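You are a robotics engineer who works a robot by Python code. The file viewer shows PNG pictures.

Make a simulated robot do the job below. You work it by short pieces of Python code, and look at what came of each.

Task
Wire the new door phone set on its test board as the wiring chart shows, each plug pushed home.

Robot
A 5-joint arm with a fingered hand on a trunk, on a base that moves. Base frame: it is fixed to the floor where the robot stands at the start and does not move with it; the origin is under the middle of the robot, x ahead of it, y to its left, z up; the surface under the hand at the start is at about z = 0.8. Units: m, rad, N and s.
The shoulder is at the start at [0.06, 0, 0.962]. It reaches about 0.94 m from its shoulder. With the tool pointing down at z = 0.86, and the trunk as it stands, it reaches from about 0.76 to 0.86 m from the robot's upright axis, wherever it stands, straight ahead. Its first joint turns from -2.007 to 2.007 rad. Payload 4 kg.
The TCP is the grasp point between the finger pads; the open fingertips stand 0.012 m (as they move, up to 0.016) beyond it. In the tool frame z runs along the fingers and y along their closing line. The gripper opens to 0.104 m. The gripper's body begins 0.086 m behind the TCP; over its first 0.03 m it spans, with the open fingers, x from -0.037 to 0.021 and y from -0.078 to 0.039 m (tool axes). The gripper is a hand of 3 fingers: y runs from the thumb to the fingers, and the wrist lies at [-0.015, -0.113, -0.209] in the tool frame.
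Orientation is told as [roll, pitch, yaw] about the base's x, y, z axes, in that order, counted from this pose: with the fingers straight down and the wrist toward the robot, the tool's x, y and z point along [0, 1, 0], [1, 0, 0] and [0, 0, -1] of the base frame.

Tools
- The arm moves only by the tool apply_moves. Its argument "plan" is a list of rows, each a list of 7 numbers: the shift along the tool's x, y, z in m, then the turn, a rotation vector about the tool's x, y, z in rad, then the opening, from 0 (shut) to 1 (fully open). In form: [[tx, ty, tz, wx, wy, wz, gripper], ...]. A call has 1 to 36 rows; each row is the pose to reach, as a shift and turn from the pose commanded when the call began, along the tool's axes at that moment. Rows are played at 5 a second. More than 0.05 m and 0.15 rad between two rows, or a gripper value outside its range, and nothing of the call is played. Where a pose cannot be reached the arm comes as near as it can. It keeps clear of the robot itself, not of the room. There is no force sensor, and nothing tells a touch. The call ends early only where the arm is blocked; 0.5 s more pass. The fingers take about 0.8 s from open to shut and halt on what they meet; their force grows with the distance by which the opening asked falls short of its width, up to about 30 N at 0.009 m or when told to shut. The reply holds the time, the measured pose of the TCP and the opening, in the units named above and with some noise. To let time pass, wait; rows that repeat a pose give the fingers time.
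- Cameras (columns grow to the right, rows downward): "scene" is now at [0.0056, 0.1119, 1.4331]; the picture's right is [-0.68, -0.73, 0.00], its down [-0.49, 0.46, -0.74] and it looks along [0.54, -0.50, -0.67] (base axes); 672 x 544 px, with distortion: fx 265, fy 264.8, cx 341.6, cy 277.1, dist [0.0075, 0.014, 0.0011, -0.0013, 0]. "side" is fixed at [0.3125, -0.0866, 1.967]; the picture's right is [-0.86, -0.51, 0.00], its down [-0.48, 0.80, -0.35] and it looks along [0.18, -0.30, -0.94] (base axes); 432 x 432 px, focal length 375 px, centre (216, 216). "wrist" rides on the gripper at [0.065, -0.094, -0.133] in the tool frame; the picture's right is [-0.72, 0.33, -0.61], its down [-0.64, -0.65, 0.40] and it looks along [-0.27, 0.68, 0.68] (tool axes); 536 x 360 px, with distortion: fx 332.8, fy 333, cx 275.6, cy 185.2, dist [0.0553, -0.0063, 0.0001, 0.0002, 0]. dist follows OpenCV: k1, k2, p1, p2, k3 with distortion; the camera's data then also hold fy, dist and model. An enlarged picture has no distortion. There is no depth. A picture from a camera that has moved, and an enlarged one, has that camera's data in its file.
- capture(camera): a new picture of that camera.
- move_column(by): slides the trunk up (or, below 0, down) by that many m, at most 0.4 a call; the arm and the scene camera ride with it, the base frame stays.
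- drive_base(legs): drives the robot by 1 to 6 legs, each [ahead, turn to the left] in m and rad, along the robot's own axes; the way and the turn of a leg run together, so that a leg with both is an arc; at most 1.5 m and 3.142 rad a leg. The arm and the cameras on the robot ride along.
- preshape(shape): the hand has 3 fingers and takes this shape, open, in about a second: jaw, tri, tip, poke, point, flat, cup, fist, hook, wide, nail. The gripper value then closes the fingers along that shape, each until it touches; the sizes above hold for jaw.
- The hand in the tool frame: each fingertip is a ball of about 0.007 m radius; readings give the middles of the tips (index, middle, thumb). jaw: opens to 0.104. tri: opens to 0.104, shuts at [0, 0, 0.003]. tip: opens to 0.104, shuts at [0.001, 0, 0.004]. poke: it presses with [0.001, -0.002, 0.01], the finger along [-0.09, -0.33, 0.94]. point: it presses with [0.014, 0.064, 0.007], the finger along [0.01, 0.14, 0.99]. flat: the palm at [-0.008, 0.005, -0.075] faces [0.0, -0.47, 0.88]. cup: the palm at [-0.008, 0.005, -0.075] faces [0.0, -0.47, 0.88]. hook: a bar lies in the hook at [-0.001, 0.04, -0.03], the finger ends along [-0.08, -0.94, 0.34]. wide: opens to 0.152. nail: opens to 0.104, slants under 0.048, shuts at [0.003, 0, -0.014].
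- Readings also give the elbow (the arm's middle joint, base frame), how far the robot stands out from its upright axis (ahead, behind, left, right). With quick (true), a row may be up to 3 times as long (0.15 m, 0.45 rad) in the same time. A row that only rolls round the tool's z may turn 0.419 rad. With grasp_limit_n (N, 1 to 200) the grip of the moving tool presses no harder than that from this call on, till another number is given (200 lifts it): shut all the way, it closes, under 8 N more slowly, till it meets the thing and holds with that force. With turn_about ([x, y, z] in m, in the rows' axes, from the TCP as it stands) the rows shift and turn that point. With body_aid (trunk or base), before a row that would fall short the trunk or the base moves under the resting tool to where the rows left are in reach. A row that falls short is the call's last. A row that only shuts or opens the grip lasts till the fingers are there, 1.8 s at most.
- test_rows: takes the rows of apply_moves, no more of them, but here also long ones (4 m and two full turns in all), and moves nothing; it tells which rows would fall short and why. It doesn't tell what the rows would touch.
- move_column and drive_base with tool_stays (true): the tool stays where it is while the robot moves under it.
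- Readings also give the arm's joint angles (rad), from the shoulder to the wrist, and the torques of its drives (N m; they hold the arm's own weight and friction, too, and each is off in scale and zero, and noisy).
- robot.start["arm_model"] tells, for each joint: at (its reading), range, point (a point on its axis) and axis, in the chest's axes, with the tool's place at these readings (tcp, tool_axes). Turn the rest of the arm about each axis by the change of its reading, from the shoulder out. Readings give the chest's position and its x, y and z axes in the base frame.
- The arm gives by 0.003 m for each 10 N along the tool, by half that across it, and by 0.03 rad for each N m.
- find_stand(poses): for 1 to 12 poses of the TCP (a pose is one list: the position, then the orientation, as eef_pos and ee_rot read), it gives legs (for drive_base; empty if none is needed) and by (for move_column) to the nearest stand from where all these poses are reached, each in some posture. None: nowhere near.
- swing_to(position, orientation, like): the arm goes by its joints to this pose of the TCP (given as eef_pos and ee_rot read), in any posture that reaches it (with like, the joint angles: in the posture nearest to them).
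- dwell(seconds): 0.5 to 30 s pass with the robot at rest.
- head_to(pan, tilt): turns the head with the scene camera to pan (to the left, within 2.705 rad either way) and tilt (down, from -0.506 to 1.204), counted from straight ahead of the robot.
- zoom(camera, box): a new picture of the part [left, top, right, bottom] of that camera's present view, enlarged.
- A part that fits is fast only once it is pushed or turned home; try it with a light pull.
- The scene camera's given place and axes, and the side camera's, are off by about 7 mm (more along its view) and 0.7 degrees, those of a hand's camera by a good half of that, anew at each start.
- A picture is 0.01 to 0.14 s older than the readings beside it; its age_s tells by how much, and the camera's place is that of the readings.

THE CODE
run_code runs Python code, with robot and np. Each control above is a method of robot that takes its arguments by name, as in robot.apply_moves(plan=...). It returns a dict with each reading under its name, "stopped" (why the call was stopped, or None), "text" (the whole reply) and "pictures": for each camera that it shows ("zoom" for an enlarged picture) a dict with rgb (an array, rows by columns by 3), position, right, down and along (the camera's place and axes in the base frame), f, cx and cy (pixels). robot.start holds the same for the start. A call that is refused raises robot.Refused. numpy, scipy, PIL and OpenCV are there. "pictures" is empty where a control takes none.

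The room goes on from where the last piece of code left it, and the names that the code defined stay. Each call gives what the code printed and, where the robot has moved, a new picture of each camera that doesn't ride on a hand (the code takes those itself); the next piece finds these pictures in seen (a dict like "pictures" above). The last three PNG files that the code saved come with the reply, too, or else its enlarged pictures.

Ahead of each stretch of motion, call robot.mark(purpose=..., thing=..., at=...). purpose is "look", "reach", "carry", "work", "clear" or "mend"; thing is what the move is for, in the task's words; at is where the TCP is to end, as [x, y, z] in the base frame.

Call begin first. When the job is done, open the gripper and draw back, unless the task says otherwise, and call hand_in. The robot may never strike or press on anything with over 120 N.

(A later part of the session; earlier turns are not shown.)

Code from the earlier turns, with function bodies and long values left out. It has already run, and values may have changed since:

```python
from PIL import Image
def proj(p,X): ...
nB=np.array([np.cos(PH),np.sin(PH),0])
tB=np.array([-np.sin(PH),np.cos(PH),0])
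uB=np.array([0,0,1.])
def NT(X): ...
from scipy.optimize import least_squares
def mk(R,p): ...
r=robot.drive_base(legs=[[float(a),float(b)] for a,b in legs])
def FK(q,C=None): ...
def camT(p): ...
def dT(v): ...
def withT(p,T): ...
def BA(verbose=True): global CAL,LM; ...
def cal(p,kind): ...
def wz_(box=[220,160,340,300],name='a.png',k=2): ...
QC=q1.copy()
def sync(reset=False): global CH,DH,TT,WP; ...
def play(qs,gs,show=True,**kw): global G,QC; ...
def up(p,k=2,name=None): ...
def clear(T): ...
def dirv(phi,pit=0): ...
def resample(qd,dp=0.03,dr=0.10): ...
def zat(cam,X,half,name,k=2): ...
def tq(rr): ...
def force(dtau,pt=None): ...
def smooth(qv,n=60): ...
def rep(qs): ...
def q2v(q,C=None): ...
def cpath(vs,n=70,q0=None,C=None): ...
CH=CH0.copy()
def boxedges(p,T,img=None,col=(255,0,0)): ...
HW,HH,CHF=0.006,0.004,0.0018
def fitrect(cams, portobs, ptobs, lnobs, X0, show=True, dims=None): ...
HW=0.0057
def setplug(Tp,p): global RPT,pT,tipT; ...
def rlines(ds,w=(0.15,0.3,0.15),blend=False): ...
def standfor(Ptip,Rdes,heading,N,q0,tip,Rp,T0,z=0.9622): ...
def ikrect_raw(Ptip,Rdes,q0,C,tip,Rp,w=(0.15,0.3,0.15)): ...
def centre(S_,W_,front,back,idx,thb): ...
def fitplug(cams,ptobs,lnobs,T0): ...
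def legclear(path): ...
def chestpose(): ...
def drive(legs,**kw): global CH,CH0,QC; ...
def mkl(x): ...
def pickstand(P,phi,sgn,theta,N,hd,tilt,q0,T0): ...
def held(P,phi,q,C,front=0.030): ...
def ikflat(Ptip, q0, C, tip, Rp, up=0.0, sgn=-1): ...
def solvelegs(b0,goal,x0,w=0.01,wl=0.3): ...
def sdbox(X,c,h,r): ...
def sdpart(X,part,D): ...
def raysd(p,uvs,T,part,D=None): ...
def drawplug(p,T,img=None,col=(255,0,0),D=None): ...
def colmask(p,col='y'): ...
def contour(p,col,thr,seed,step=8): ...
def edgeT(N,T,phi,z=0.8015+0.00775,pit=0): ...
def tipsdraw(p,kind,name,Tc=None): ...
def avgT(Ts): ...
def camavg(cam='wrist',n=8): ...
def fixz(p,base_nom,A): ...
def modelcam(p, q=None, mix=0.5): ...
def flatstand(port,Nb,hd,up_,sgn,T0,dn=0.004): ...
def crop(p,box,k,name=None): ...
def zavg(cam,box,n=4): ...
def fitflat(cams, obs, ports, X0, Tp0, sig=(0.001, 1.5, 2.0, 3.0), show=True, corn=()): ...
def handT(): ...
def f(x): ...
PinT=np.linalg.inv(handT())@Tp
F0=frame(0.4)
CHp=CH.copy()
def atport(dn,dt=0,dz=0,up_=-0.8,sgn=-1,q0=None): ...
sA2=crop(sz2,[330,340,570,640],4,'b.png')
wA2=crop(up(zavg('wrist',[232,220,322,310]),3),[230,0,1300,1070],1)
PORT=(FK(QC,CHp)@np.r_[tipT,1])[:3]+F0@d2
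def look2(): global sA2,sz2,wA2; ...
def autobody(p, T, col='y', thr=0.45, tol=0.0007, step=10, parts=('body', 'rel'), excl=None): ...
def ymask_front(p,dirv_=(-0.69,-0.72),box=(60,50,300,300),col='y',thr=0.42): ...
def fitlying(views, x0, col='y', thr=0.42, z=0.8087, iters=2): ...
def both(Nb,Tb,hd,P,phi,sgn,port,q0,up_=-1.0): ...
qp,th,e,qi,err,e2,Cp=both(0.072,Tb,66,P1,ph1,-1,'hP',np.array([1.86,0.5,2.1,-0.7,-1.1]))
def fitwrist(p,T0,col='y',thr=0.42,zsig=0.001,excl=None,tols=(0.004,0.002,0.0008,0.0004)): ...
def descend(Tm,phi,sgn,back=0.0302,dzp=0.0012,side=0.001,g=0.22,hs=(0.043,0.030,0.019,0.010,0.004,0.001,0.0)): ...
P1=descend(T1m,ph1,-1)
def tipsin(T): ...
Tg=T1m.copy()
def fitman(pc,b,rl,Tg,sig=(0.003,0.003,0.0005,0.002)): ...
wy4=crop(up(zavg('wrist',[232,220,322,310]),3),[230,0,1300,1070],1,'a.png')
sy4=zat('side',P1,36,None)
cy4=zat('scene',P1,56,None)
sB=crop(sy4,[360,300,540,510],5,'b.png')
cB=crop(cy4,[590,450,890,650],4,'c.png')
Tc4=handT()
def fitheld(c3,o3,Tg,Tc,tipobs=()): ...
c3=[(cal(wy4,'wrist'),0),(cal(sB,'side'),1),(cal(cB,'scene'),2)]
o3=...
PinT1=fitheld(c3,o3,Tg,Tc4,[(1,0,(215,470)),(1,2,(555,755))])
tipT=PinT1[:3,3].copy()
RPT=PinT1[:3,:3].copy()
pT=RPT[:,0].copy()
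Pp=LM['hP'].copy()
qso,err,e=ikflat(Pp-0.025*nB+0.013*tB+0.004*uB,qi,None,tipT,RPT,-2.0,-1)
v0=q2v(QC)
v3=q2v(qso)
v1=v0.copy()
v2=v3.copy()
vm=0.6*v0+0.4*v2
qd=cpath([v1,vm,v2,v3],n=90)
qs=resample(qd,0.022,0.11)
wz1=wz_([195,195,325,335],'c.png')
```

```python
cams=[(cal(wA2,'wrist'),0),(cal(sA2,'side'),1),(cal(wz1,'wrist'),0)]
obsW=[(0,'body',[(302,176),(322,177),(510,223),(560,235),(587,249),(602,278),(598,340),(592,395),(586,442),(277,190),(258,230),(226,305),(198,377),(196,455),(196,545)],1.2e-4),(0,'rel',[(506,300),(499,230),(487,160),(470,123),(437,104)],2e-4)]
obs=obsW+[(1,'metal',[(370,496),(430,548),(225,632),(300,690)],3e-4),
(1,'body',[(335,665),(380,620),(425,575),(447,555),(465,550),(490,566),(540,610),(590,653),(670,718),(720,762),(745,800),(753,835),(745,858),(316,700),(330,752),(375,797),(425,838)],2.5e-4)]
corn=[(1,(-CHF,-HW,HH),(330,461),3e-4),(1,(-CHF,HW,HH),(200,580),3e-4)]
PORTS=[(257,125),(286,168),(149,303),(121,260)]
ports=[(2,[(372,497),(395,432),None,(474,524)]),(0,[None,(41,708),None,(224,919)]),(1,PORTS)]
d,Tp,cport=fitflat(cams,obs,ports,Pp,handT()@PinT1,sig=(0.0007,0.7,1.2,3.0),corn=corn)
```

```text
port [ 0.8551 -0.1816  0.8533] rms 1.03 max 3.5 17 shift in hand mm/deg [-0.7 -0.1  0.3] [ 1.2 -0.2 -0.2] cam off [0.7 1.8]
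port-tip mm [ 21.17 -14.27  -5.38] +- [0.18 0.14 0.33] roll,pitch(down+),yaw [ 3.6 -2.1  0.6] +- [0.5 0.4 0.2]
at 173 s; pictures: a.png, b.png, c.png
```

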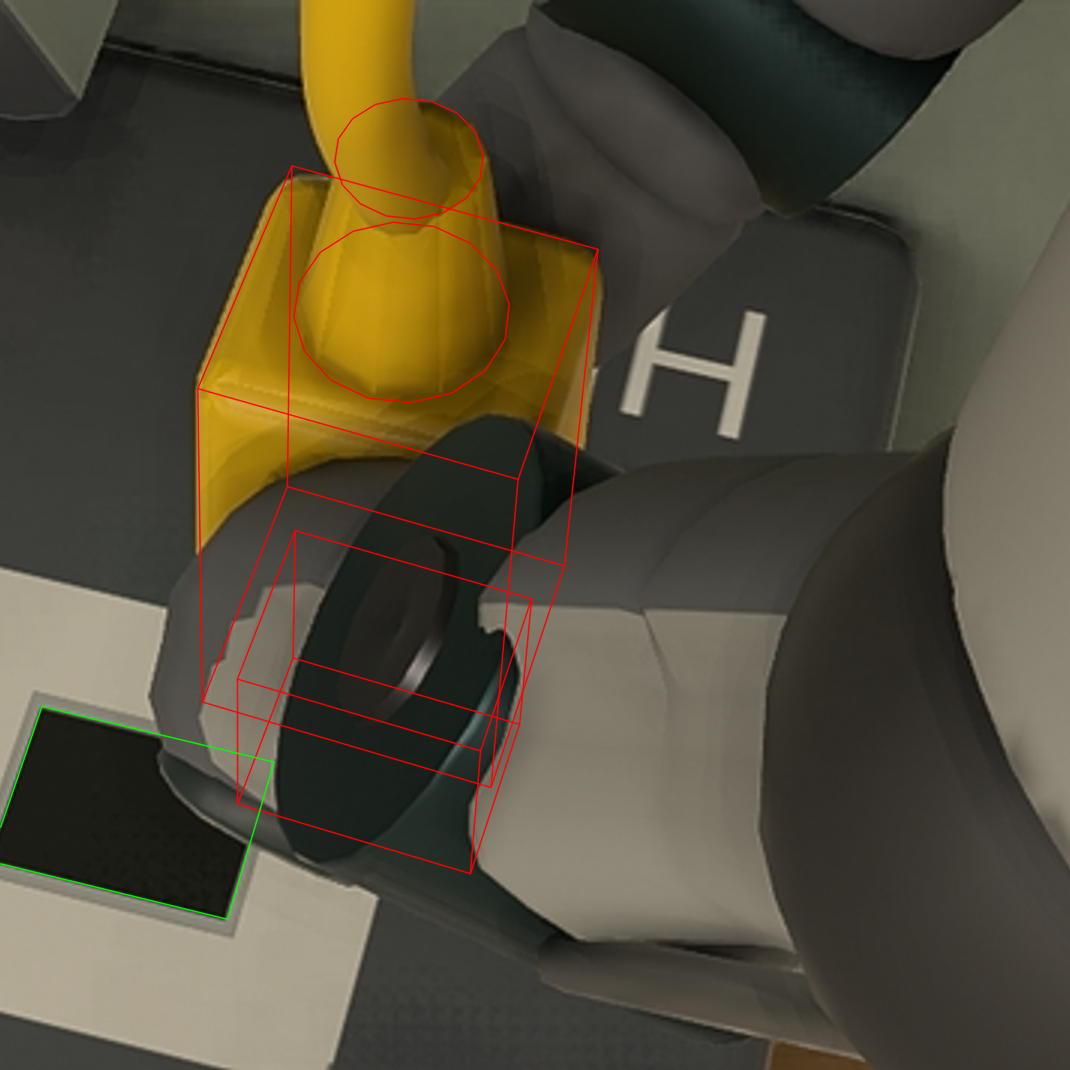

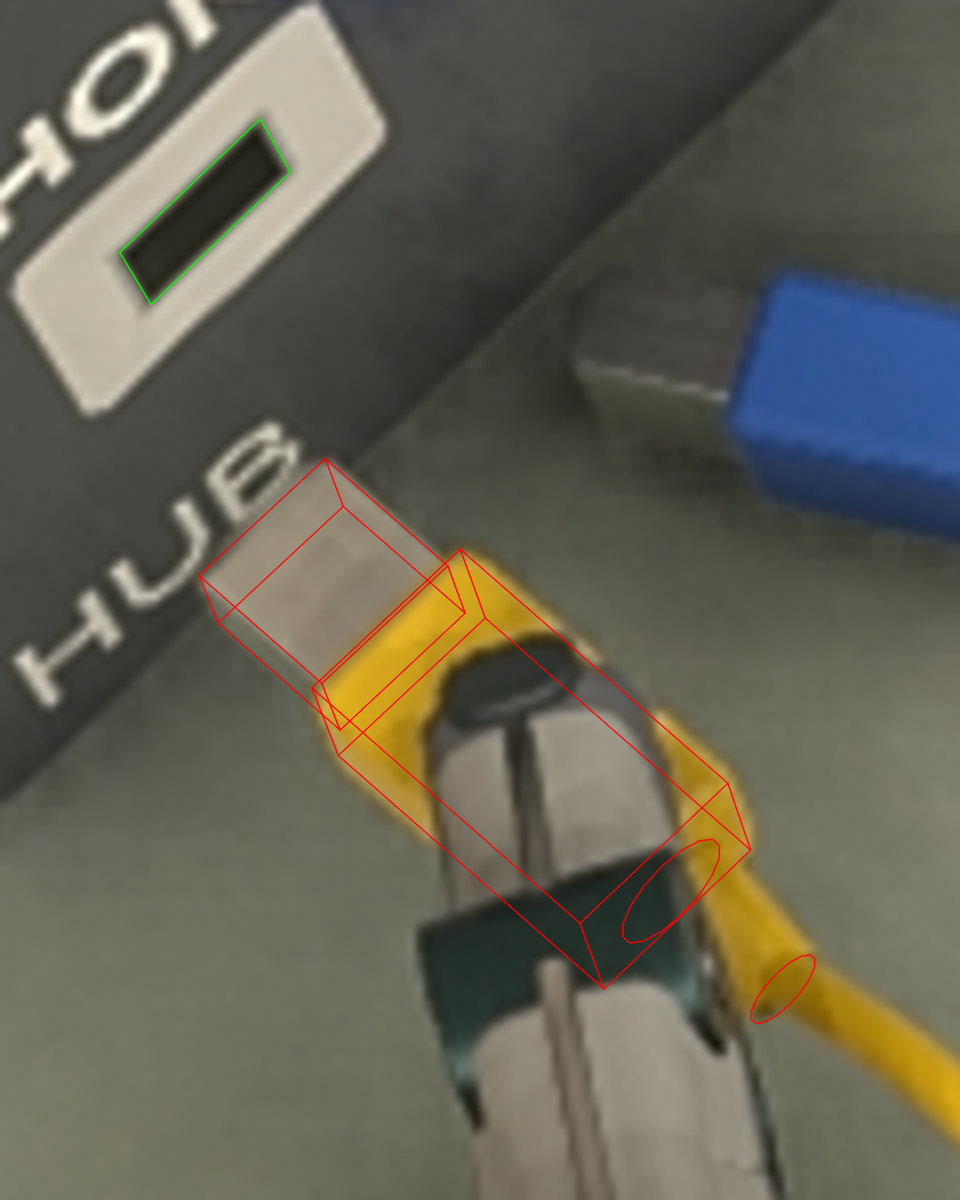

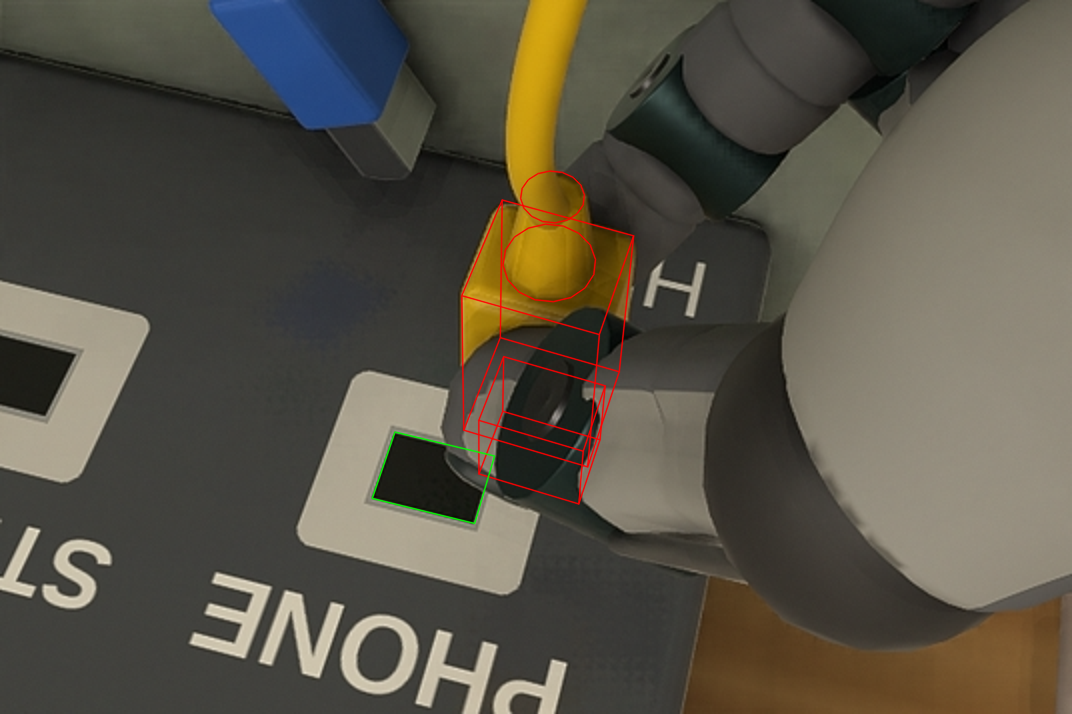

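```python
def setport(d,Tp):
    global PinT,tipT,RPT,pT,PORT,CHp
    PinT=np.linalg.inv(handT())@Tp;tipT=PinT[:3,3].copy();RPT=FK(QC)[:3,:3].T@Tp[:3,:3];pT=RPT[:,0].copy()
    PORT=(FK(QC)@np.r_[tipT,1])[:3]+F0@d;CHp=CH.copy()
setport(d,Tp);UP=-0.4
qs=[atport(*a)[0] for a in [(-0.017,0.007,0.0035,-1.5),(-0.012,0.001,0.001,-0.8),(-0.007,0,0.0002,UP),(-0.003,0,0,UP)]]
print(atport(-0.003,0,0,UP),clear(FK(qs[-1])))
t0=tq(r);play(qs,0.0);print(sync(),NT(force(tq(r)-t0)));look2()
```

```text
(array([ 1.6964,  1.0489,  1.0201,  0.1493, -2.995 ]), array([ 2.7641, -3.4666,  0.4728])) (np.float64(0.0042), 4, np.float64(0.0268), 0)
t 174.6 stopped None NT [ 0.821  -0.1781  0.8478] w 0.0062 tips [[0.0013, 0.0103, 0.0033], [-0.0089, -0.0021, -0.0595], [0.0, -0.0121, 0.0028]] q [ 1.696  1.047  1.021  0.145 -2.995] tq [ -0.9  -21.39  -6.54  -0.65  -0.26] chest z 0.9607 
 q err [-0.0004 -0.0019  0.0009 -0.0043  0.    ]
([[0.0011, 0.0004, 0.0031], [0.0012, 0.0012, 0.0028]], array([-0.002 , -0.0055, -0.0007])) [ 2.1673 -1.8441 -1.5377]
at 175 s; pictures: scene, side, a.png, b.png
```

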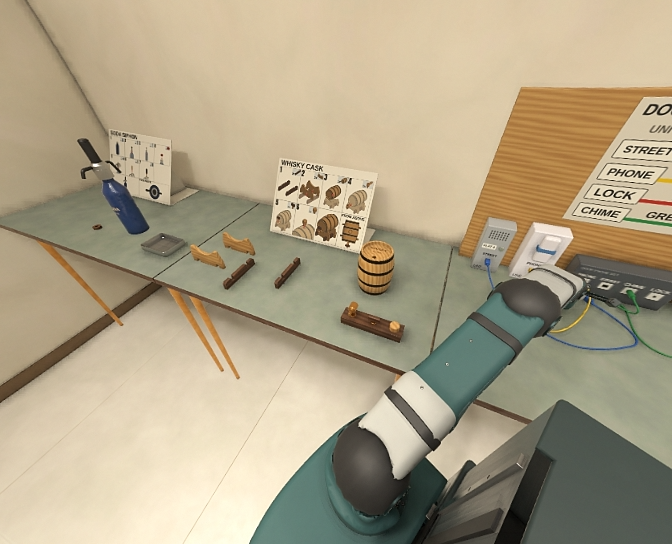

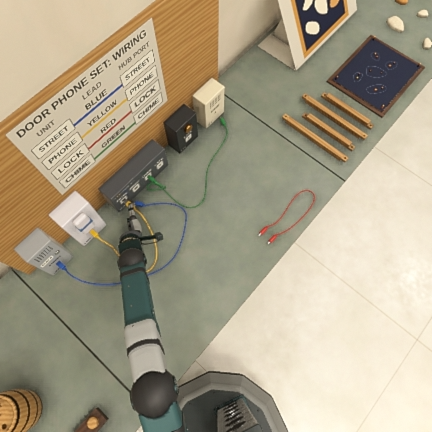

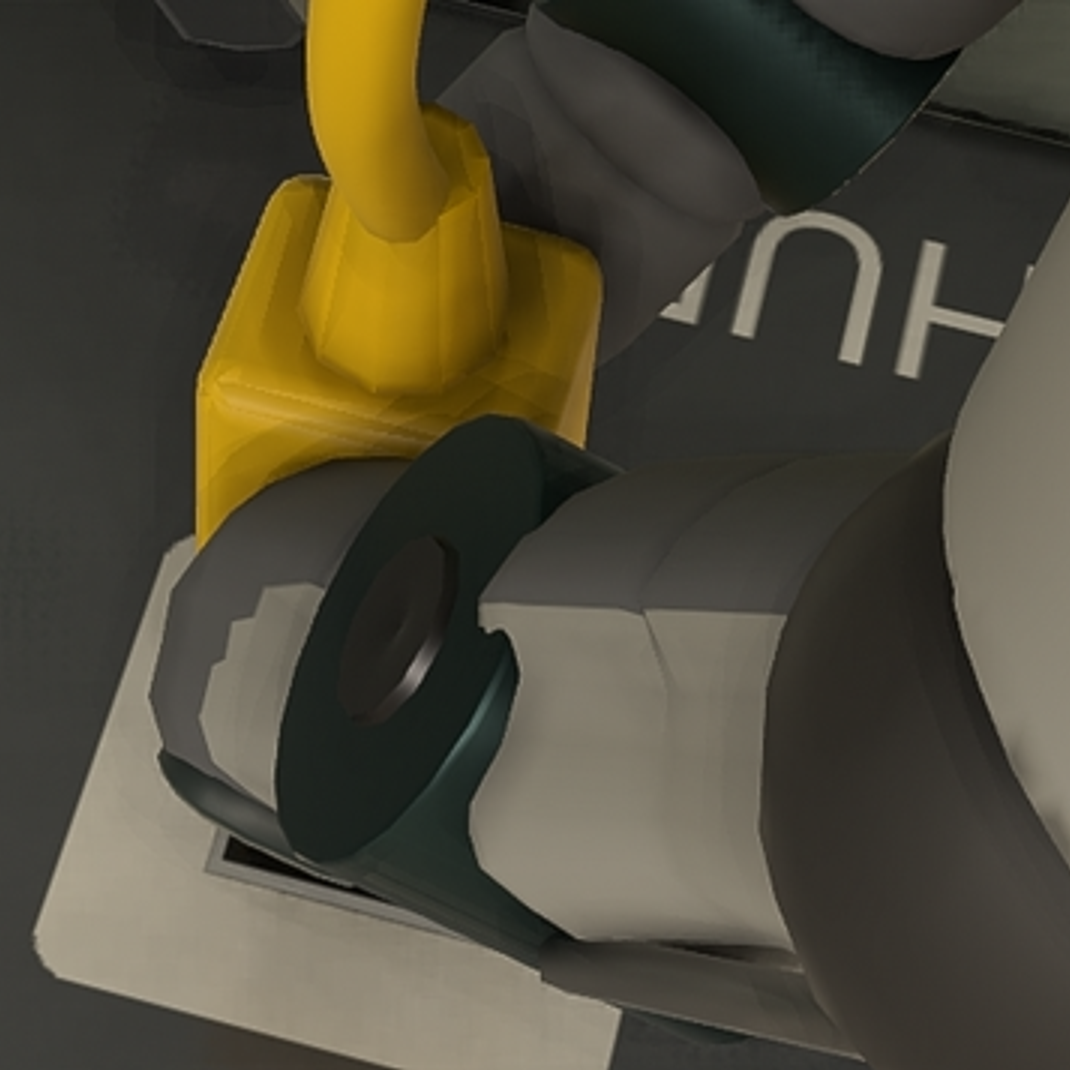

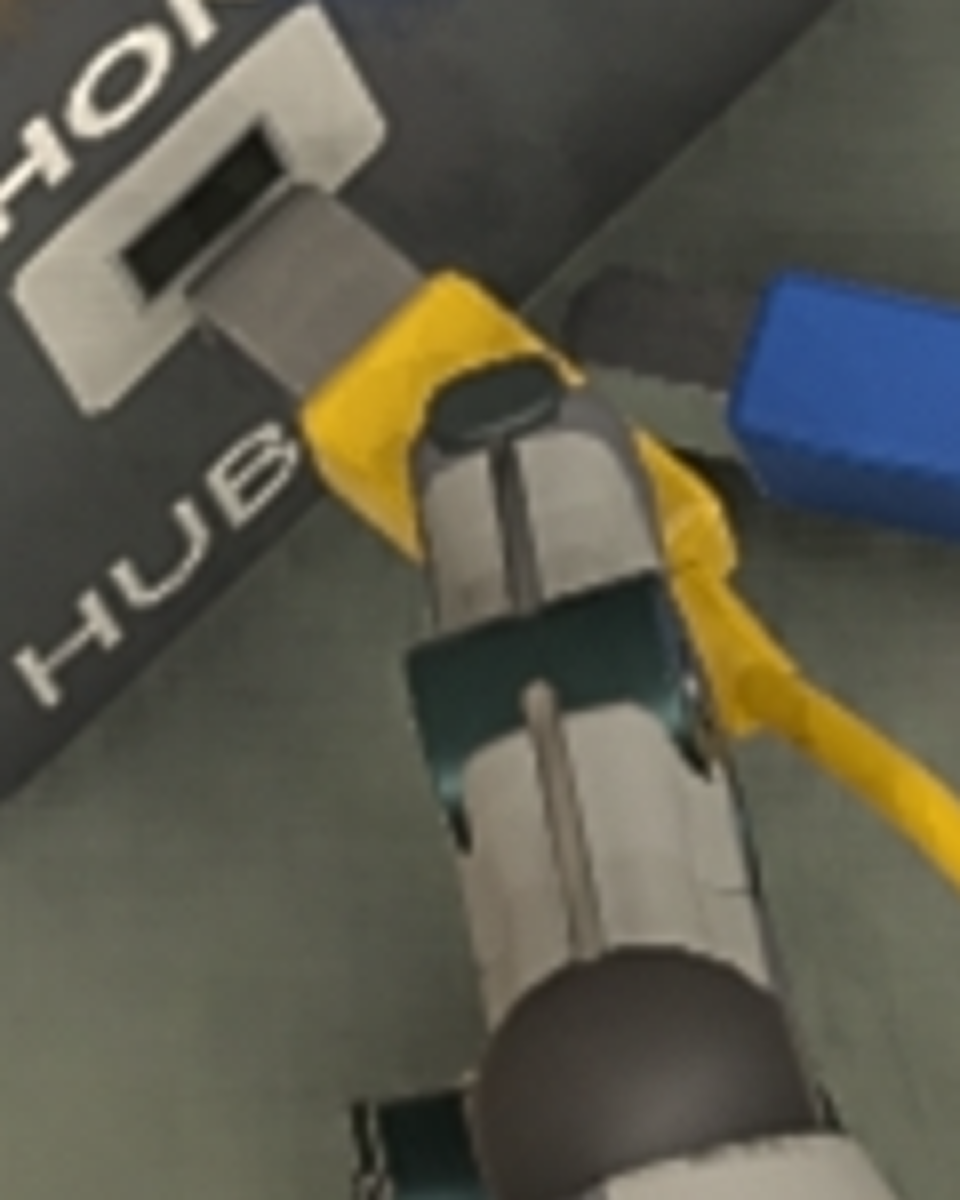

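```python
cams2=[(cal(wA2,'wrist'),0),(cal(sA2,'side'),1)]
obs2=obsW+[(1,'metal',[(355,217),(412,266)],3e-4),
(1,'body',[(320,387),(365,340),(410,296),(432,273),(450,269),(475,285),(525,329),(575,371),(655,437),(705,482),(730,520),(738,555),(730,577),(301,420),(315,472),(360,517),(410,557)],2.5e-4)]
corn2=[(1,(-CHF,-HW,HH),(314,185),3e-4),(1,(-CHF,HW,HH),(186,300),3e-4)]
ports2=[(0,[(222,859),None,None,None]),(1,PORTS)]
d2,Tp2,cp2=fitflat(cams2,obs2,ports2,cport,handT()@PinT,sig=(0.0003,0.5,1.0,1.0),corn=corn2)
```

```text
port [ 0.8551 -0.182   0.8526] rms 1.08 max 3.2 9 shift in hand mm/deg [-0.1  0.1  0.1] [ 0.3 -0.1  0.5] cam off [1.3 1.8]
port-tip mm [ 3.54 -0.2  -0.54] +- [0.18 0.14 0.3 ] roll,pitch(down+),yaw [ 2.9 -3.5  1. ] +- [0.5 0.4 0.3]
at 175 s; pictures: a.png, b.png
```

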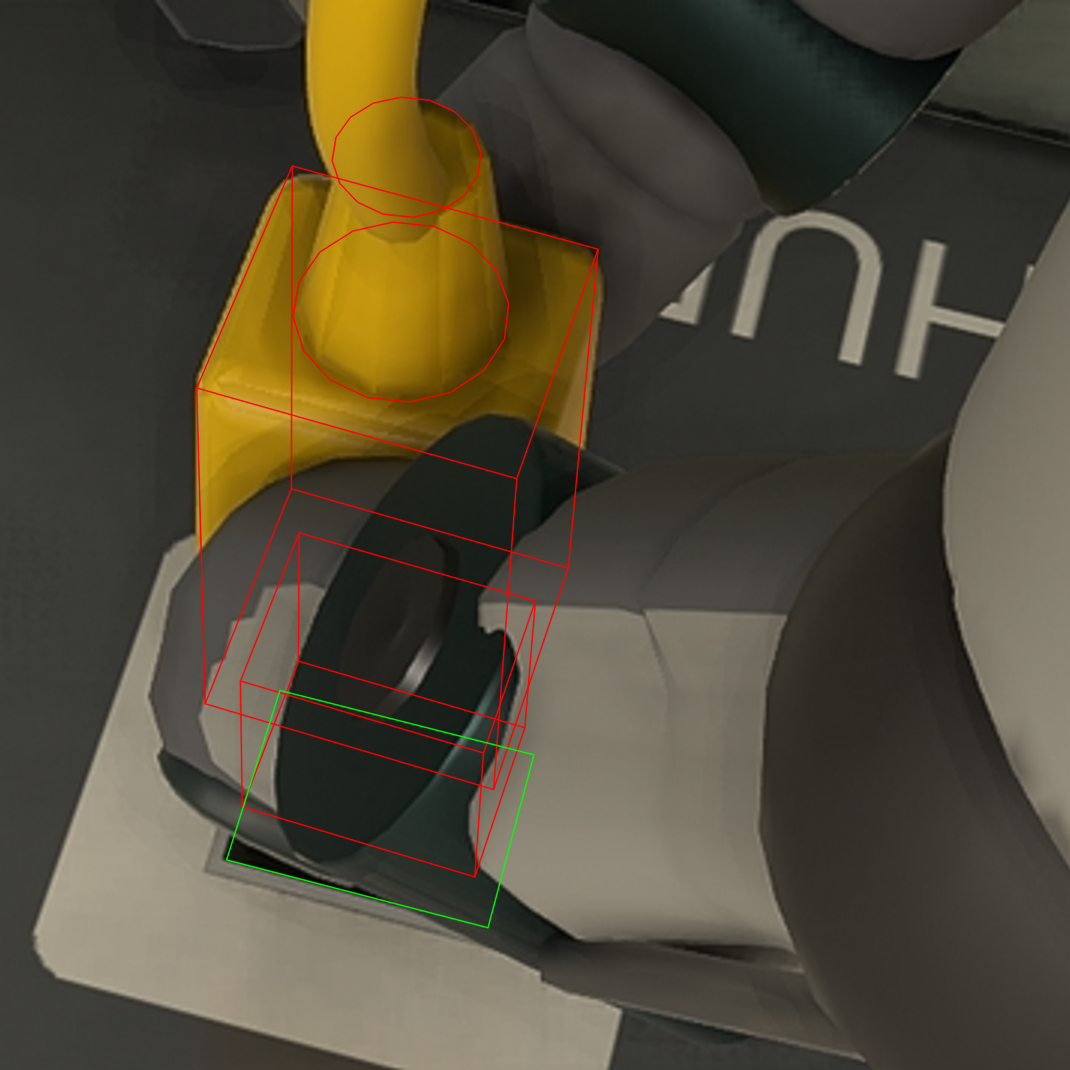

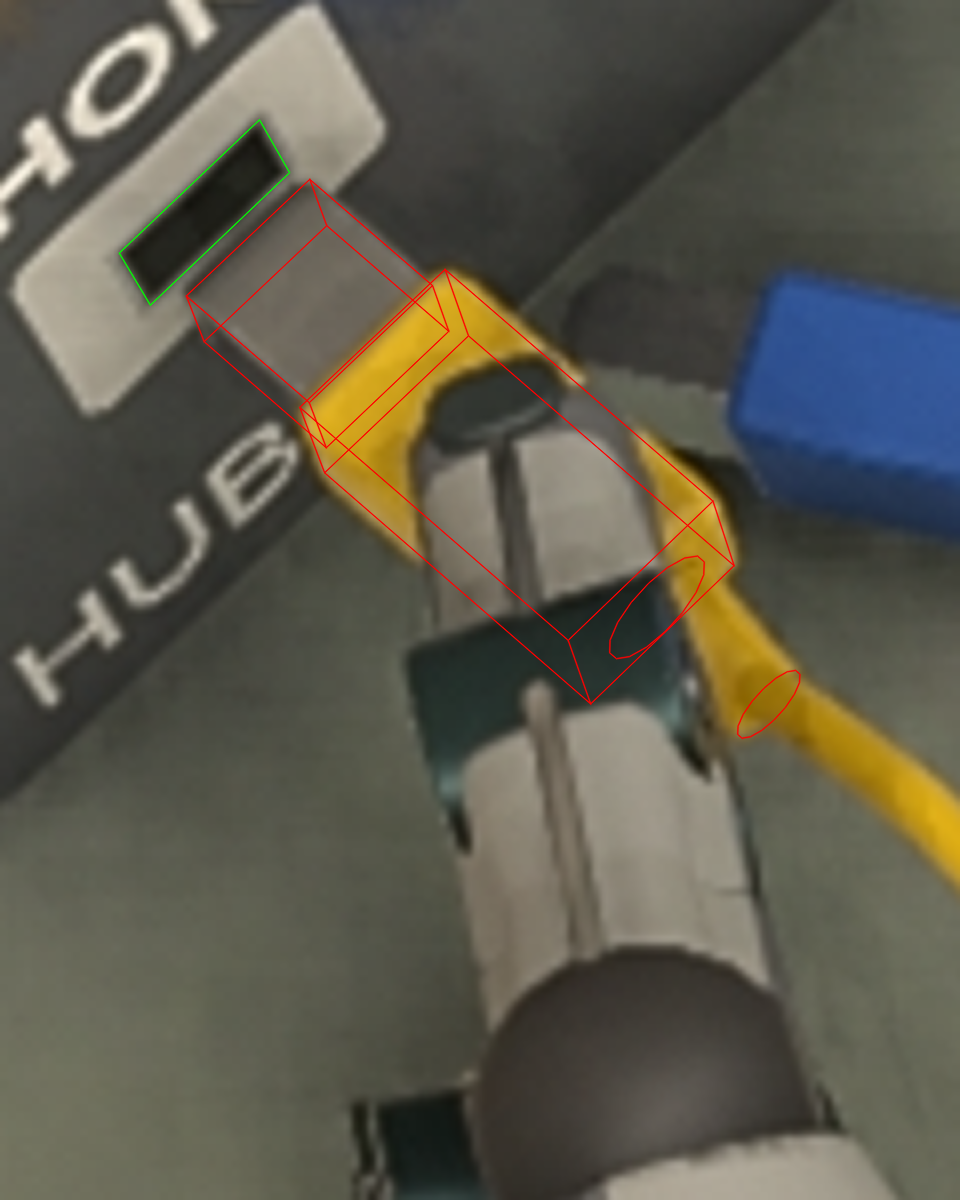

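```python
PORT=(FK(QC,CHp)@np.r_[tipT,1])[:3]+F0@d2
robot.mark(purpose='work',thing='yellow plug into hub PHONE',at=(cport-0.02*nB).tolist())
qs=[atport(*a)[0] for a in [(-0.0015,0,0,UP),(0.0003,0,0,UP),(0.0018,0,0,UP),(0.0032,0,0.0001,UP),(0.0045,0,0.0002,UP),(0.0057,0,0.0004,UP)]]
TQ0=tq(r);play(qs,0.0,grasp_limit_n=12);print(sync(),NT(force(tq(r)-TQ0)));look2()
```

```text
t 176.2 stopped None NT [ 0.8292 -0.1805  0.8462] w 0.0044 tips [[0.0007, 0.0097, 0.0048], [-0.0097, -0.0033, -0.0587], [0.001, -0.0117, 0.0028]] q [ 1.691  1.075  0.969  0.171 -2.991] tq [ -2.05 -22.23  -8.49  -1.28  -0.48] chest z 0.9607 
 q err [-0.0002 -0.0051  0.0093 -0.0076  0.004 ]
([[0.0003, 0.0012, 0.0026], [-0.0002, -0.0007, 0.0014]], array([ 0.0007, -0.0051, -0.0006])) [-6.2649  1.0102 -0.272 ]
at 176 s; pictures: scene, side, a.png, b.png
```

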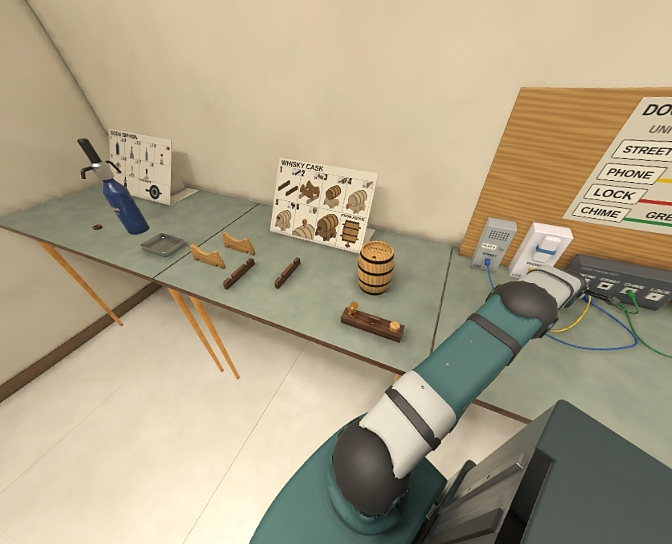

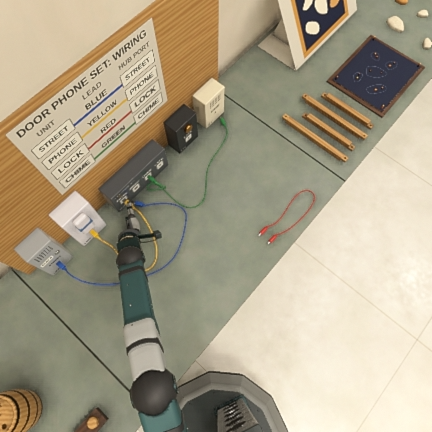

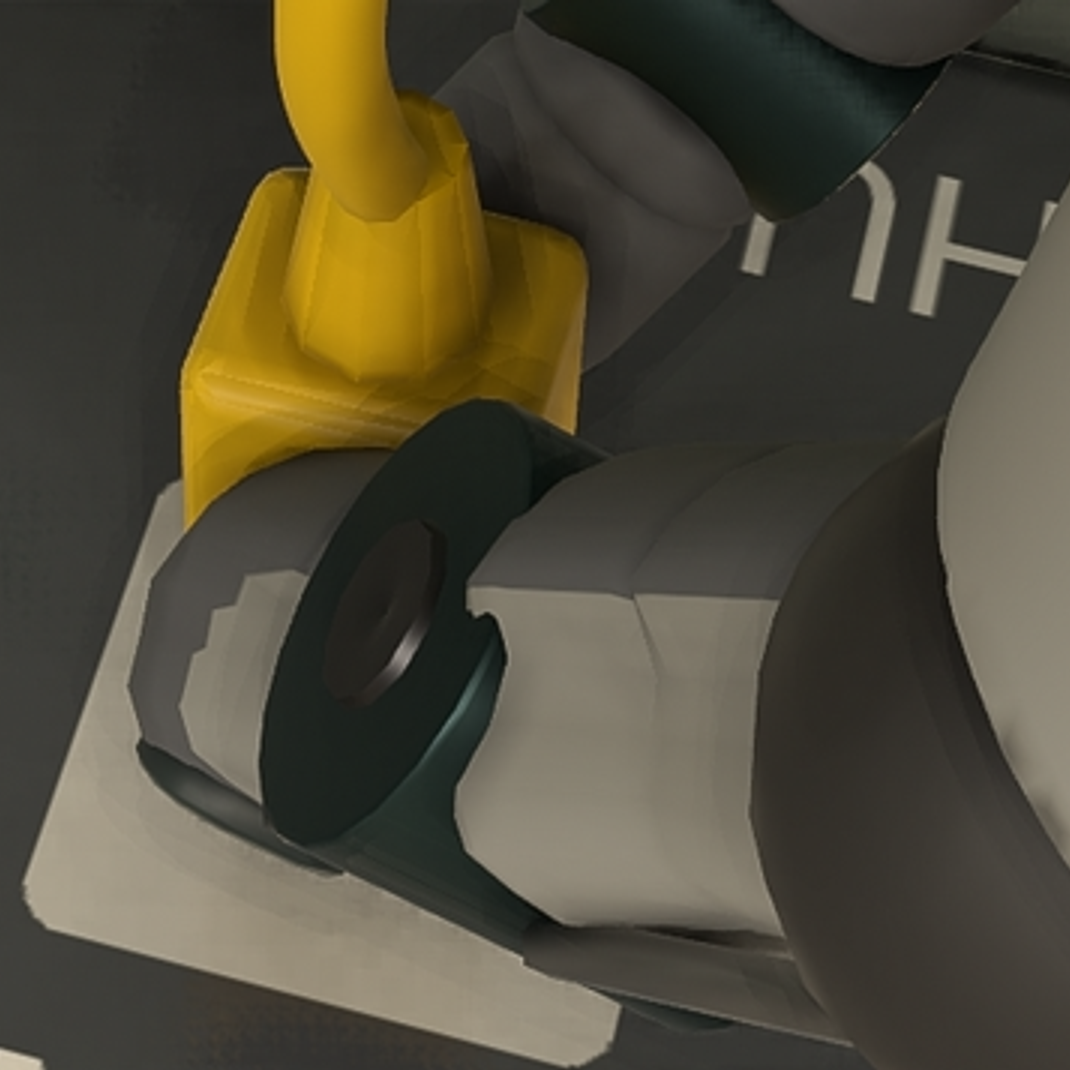

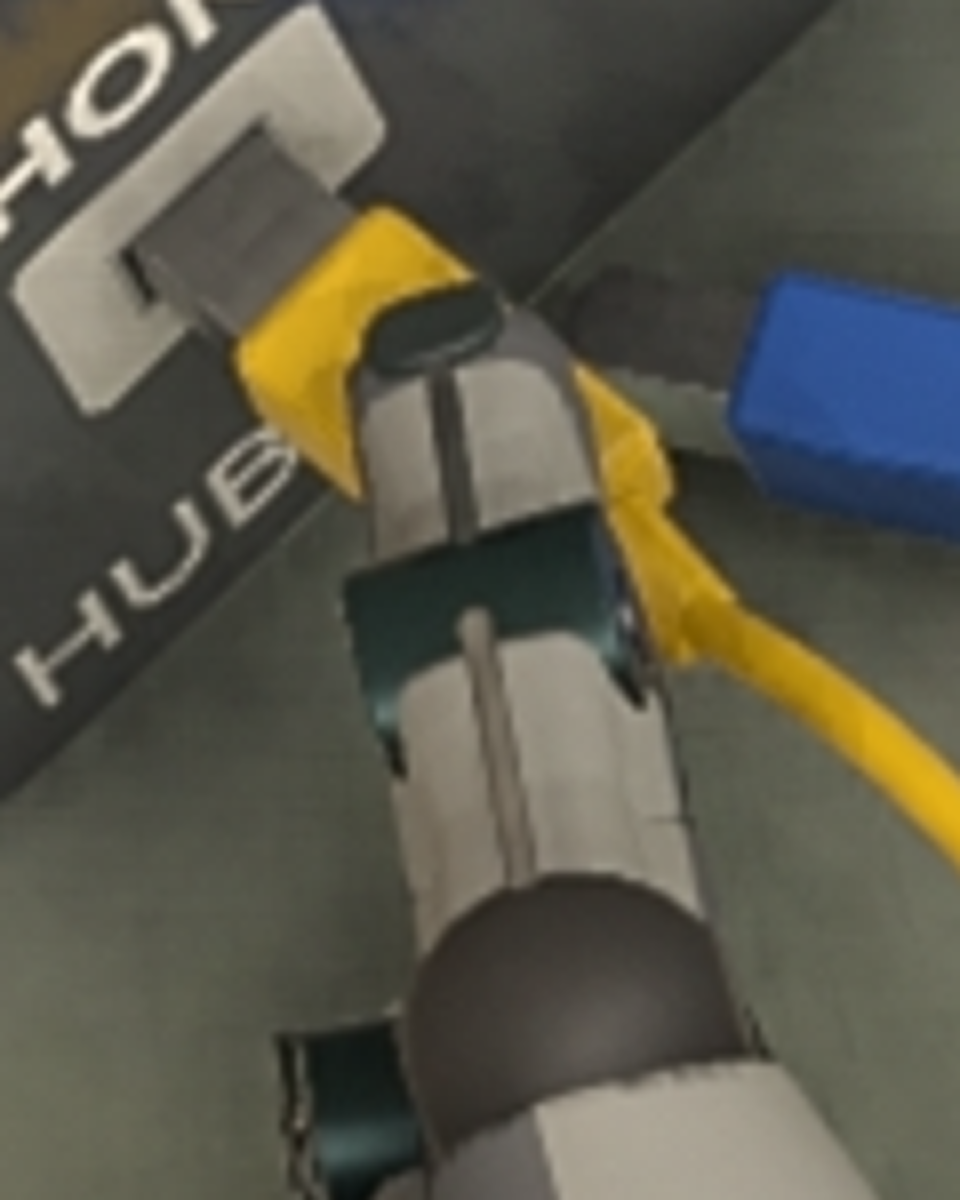

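```python
qs=[atport(*a)[0] for a in [(0.0066,0.0003,0.0008,UP),(0.0077,0.0006,0.0012,-0.5),(0.009,0.0009,0.0016,-0.6),(0.0103,0.001,0.0019,-0.7),(0.0117,0.001,0.002,-0.8),(0.013,0.001,0.002,-0.8)]]
play(qs,0.0,grasp_limit_n=18);print(sync(),NT(force(tq(r)-TQ0)));look2()
```

```text
t 177.7 stopped None NT [ 0.8336 -0.1792  0.8476] w 0.0051 tips [[0.0004, 0.0098, 0.0044], [-0.0097, -0.0033, -0.0587], [0.001, -0.0117, 0.0028]] q [ 1.688  1.093  0.929  0.204 -2.993] tq [ -4.2  -23.77  -9.52  -2.21  -0.56] chest z 0.9625 
 q err [ 0.0021 -0.0092  0.0223 -0.0123  0.002 ]
([[-0.0017, 0.0008, 0.0023], [-0.003, 0.0002, 0.001]], array([ 0.0008, -0.005 , -0.0024])) [-11.0097   0.1774  -1.2729]
at 178 s; pictures: scene, side, a.png, b.png
```

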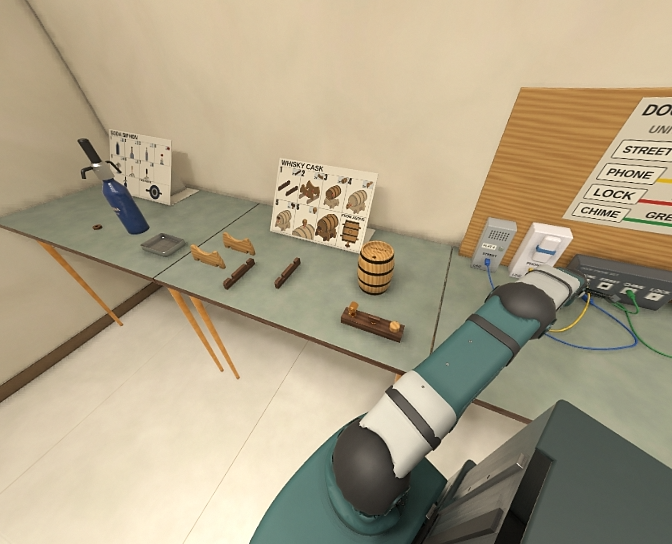

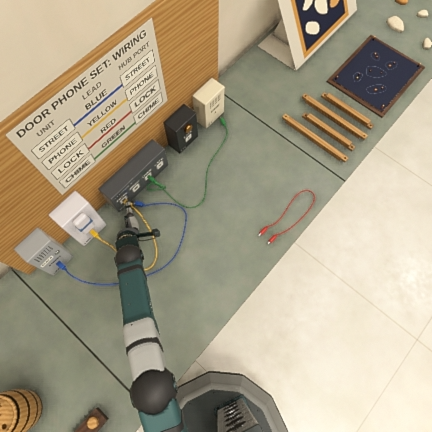

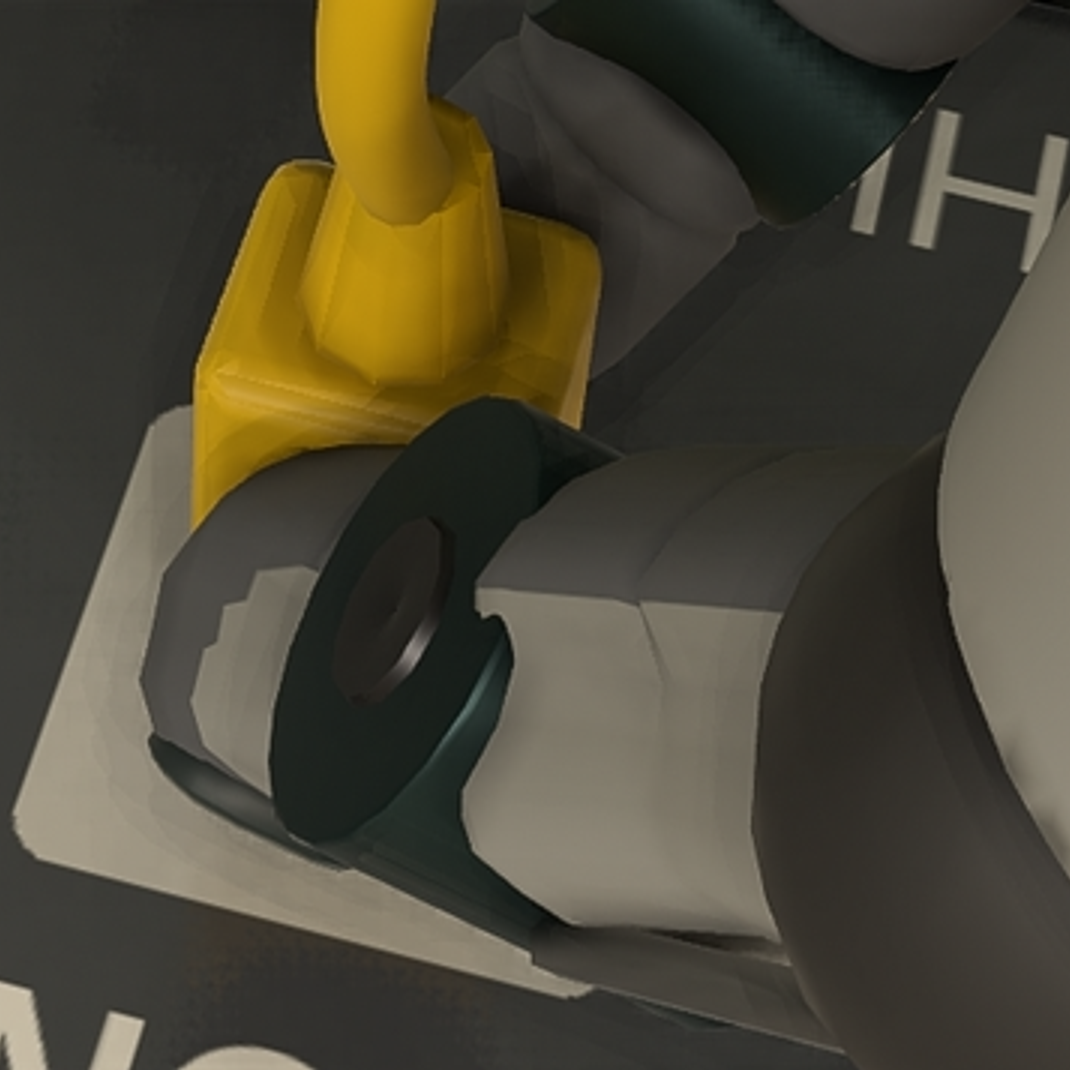

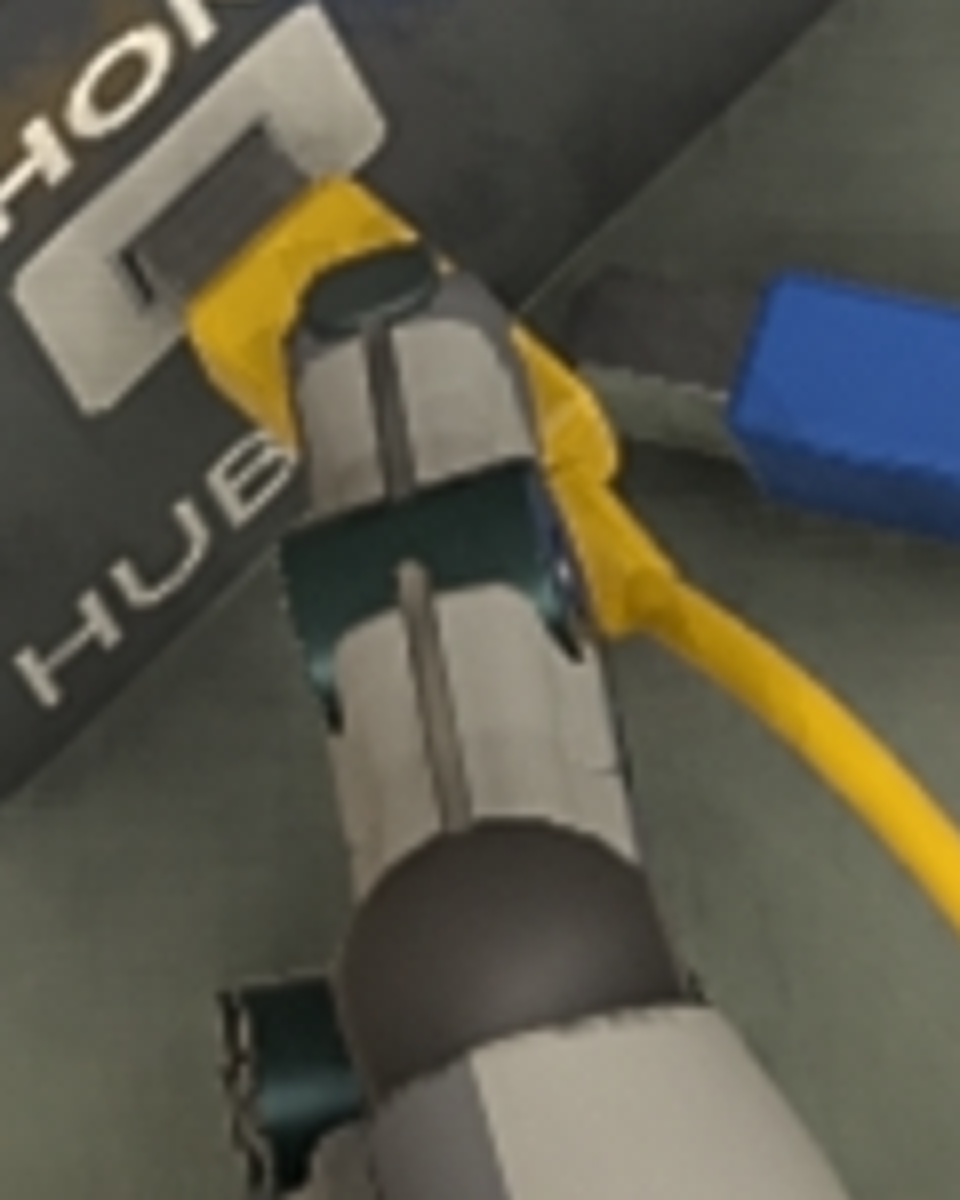

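```python
qs=[atport(dn,0.0008,0.0024,-0.9)[0] for dn in (0.0143,0.0158,0.0173,0.0188,0.0203,0.0218)]
play(qs,0.0,grasp_limit_n=25);print(sync(),NT(force(tq(r)-TQ0)));look2()
def flushov(p,off,c,name='c.png'):
    pc=cal(p,'side');Image.fromarray(drawplug(withT(pc,camT(pc)@dT([off[0],off[1],0,0,0,0])),mk(F0,c+F0@[0.0132,0,0]))).save(name)
flushov(sA2,(0.0013,0.0018),cp2)
```

```text
t 179.1 stopped None NT [ 0.8397 -0.1782  0.8482] w 0.0049 tips [[0.0019, 0.0091, 0.003], [-0.0097, -0.0033, -0.0587], [0.001, -0.0117, 0.0028]] q [ 1.684  1.121  0.869  0.239 -2.995] tq [ -6.52 -23.75  -9.92  -2.76  -0.66] chest z 0.9603 
 q err [ 0.0029 -0.0157  0.0318 -0.0142  0.    ]
([[-0.0038, 0.0016, 0.0013], [-0.0054, 0.0019, 0.0011]], array([ 0.0036, -0.0024, -0.0028])) [-17.0557  -0.3668  -0.3566]
at 179 s; pictures: scene, side, a.png, b.png, c.png
```

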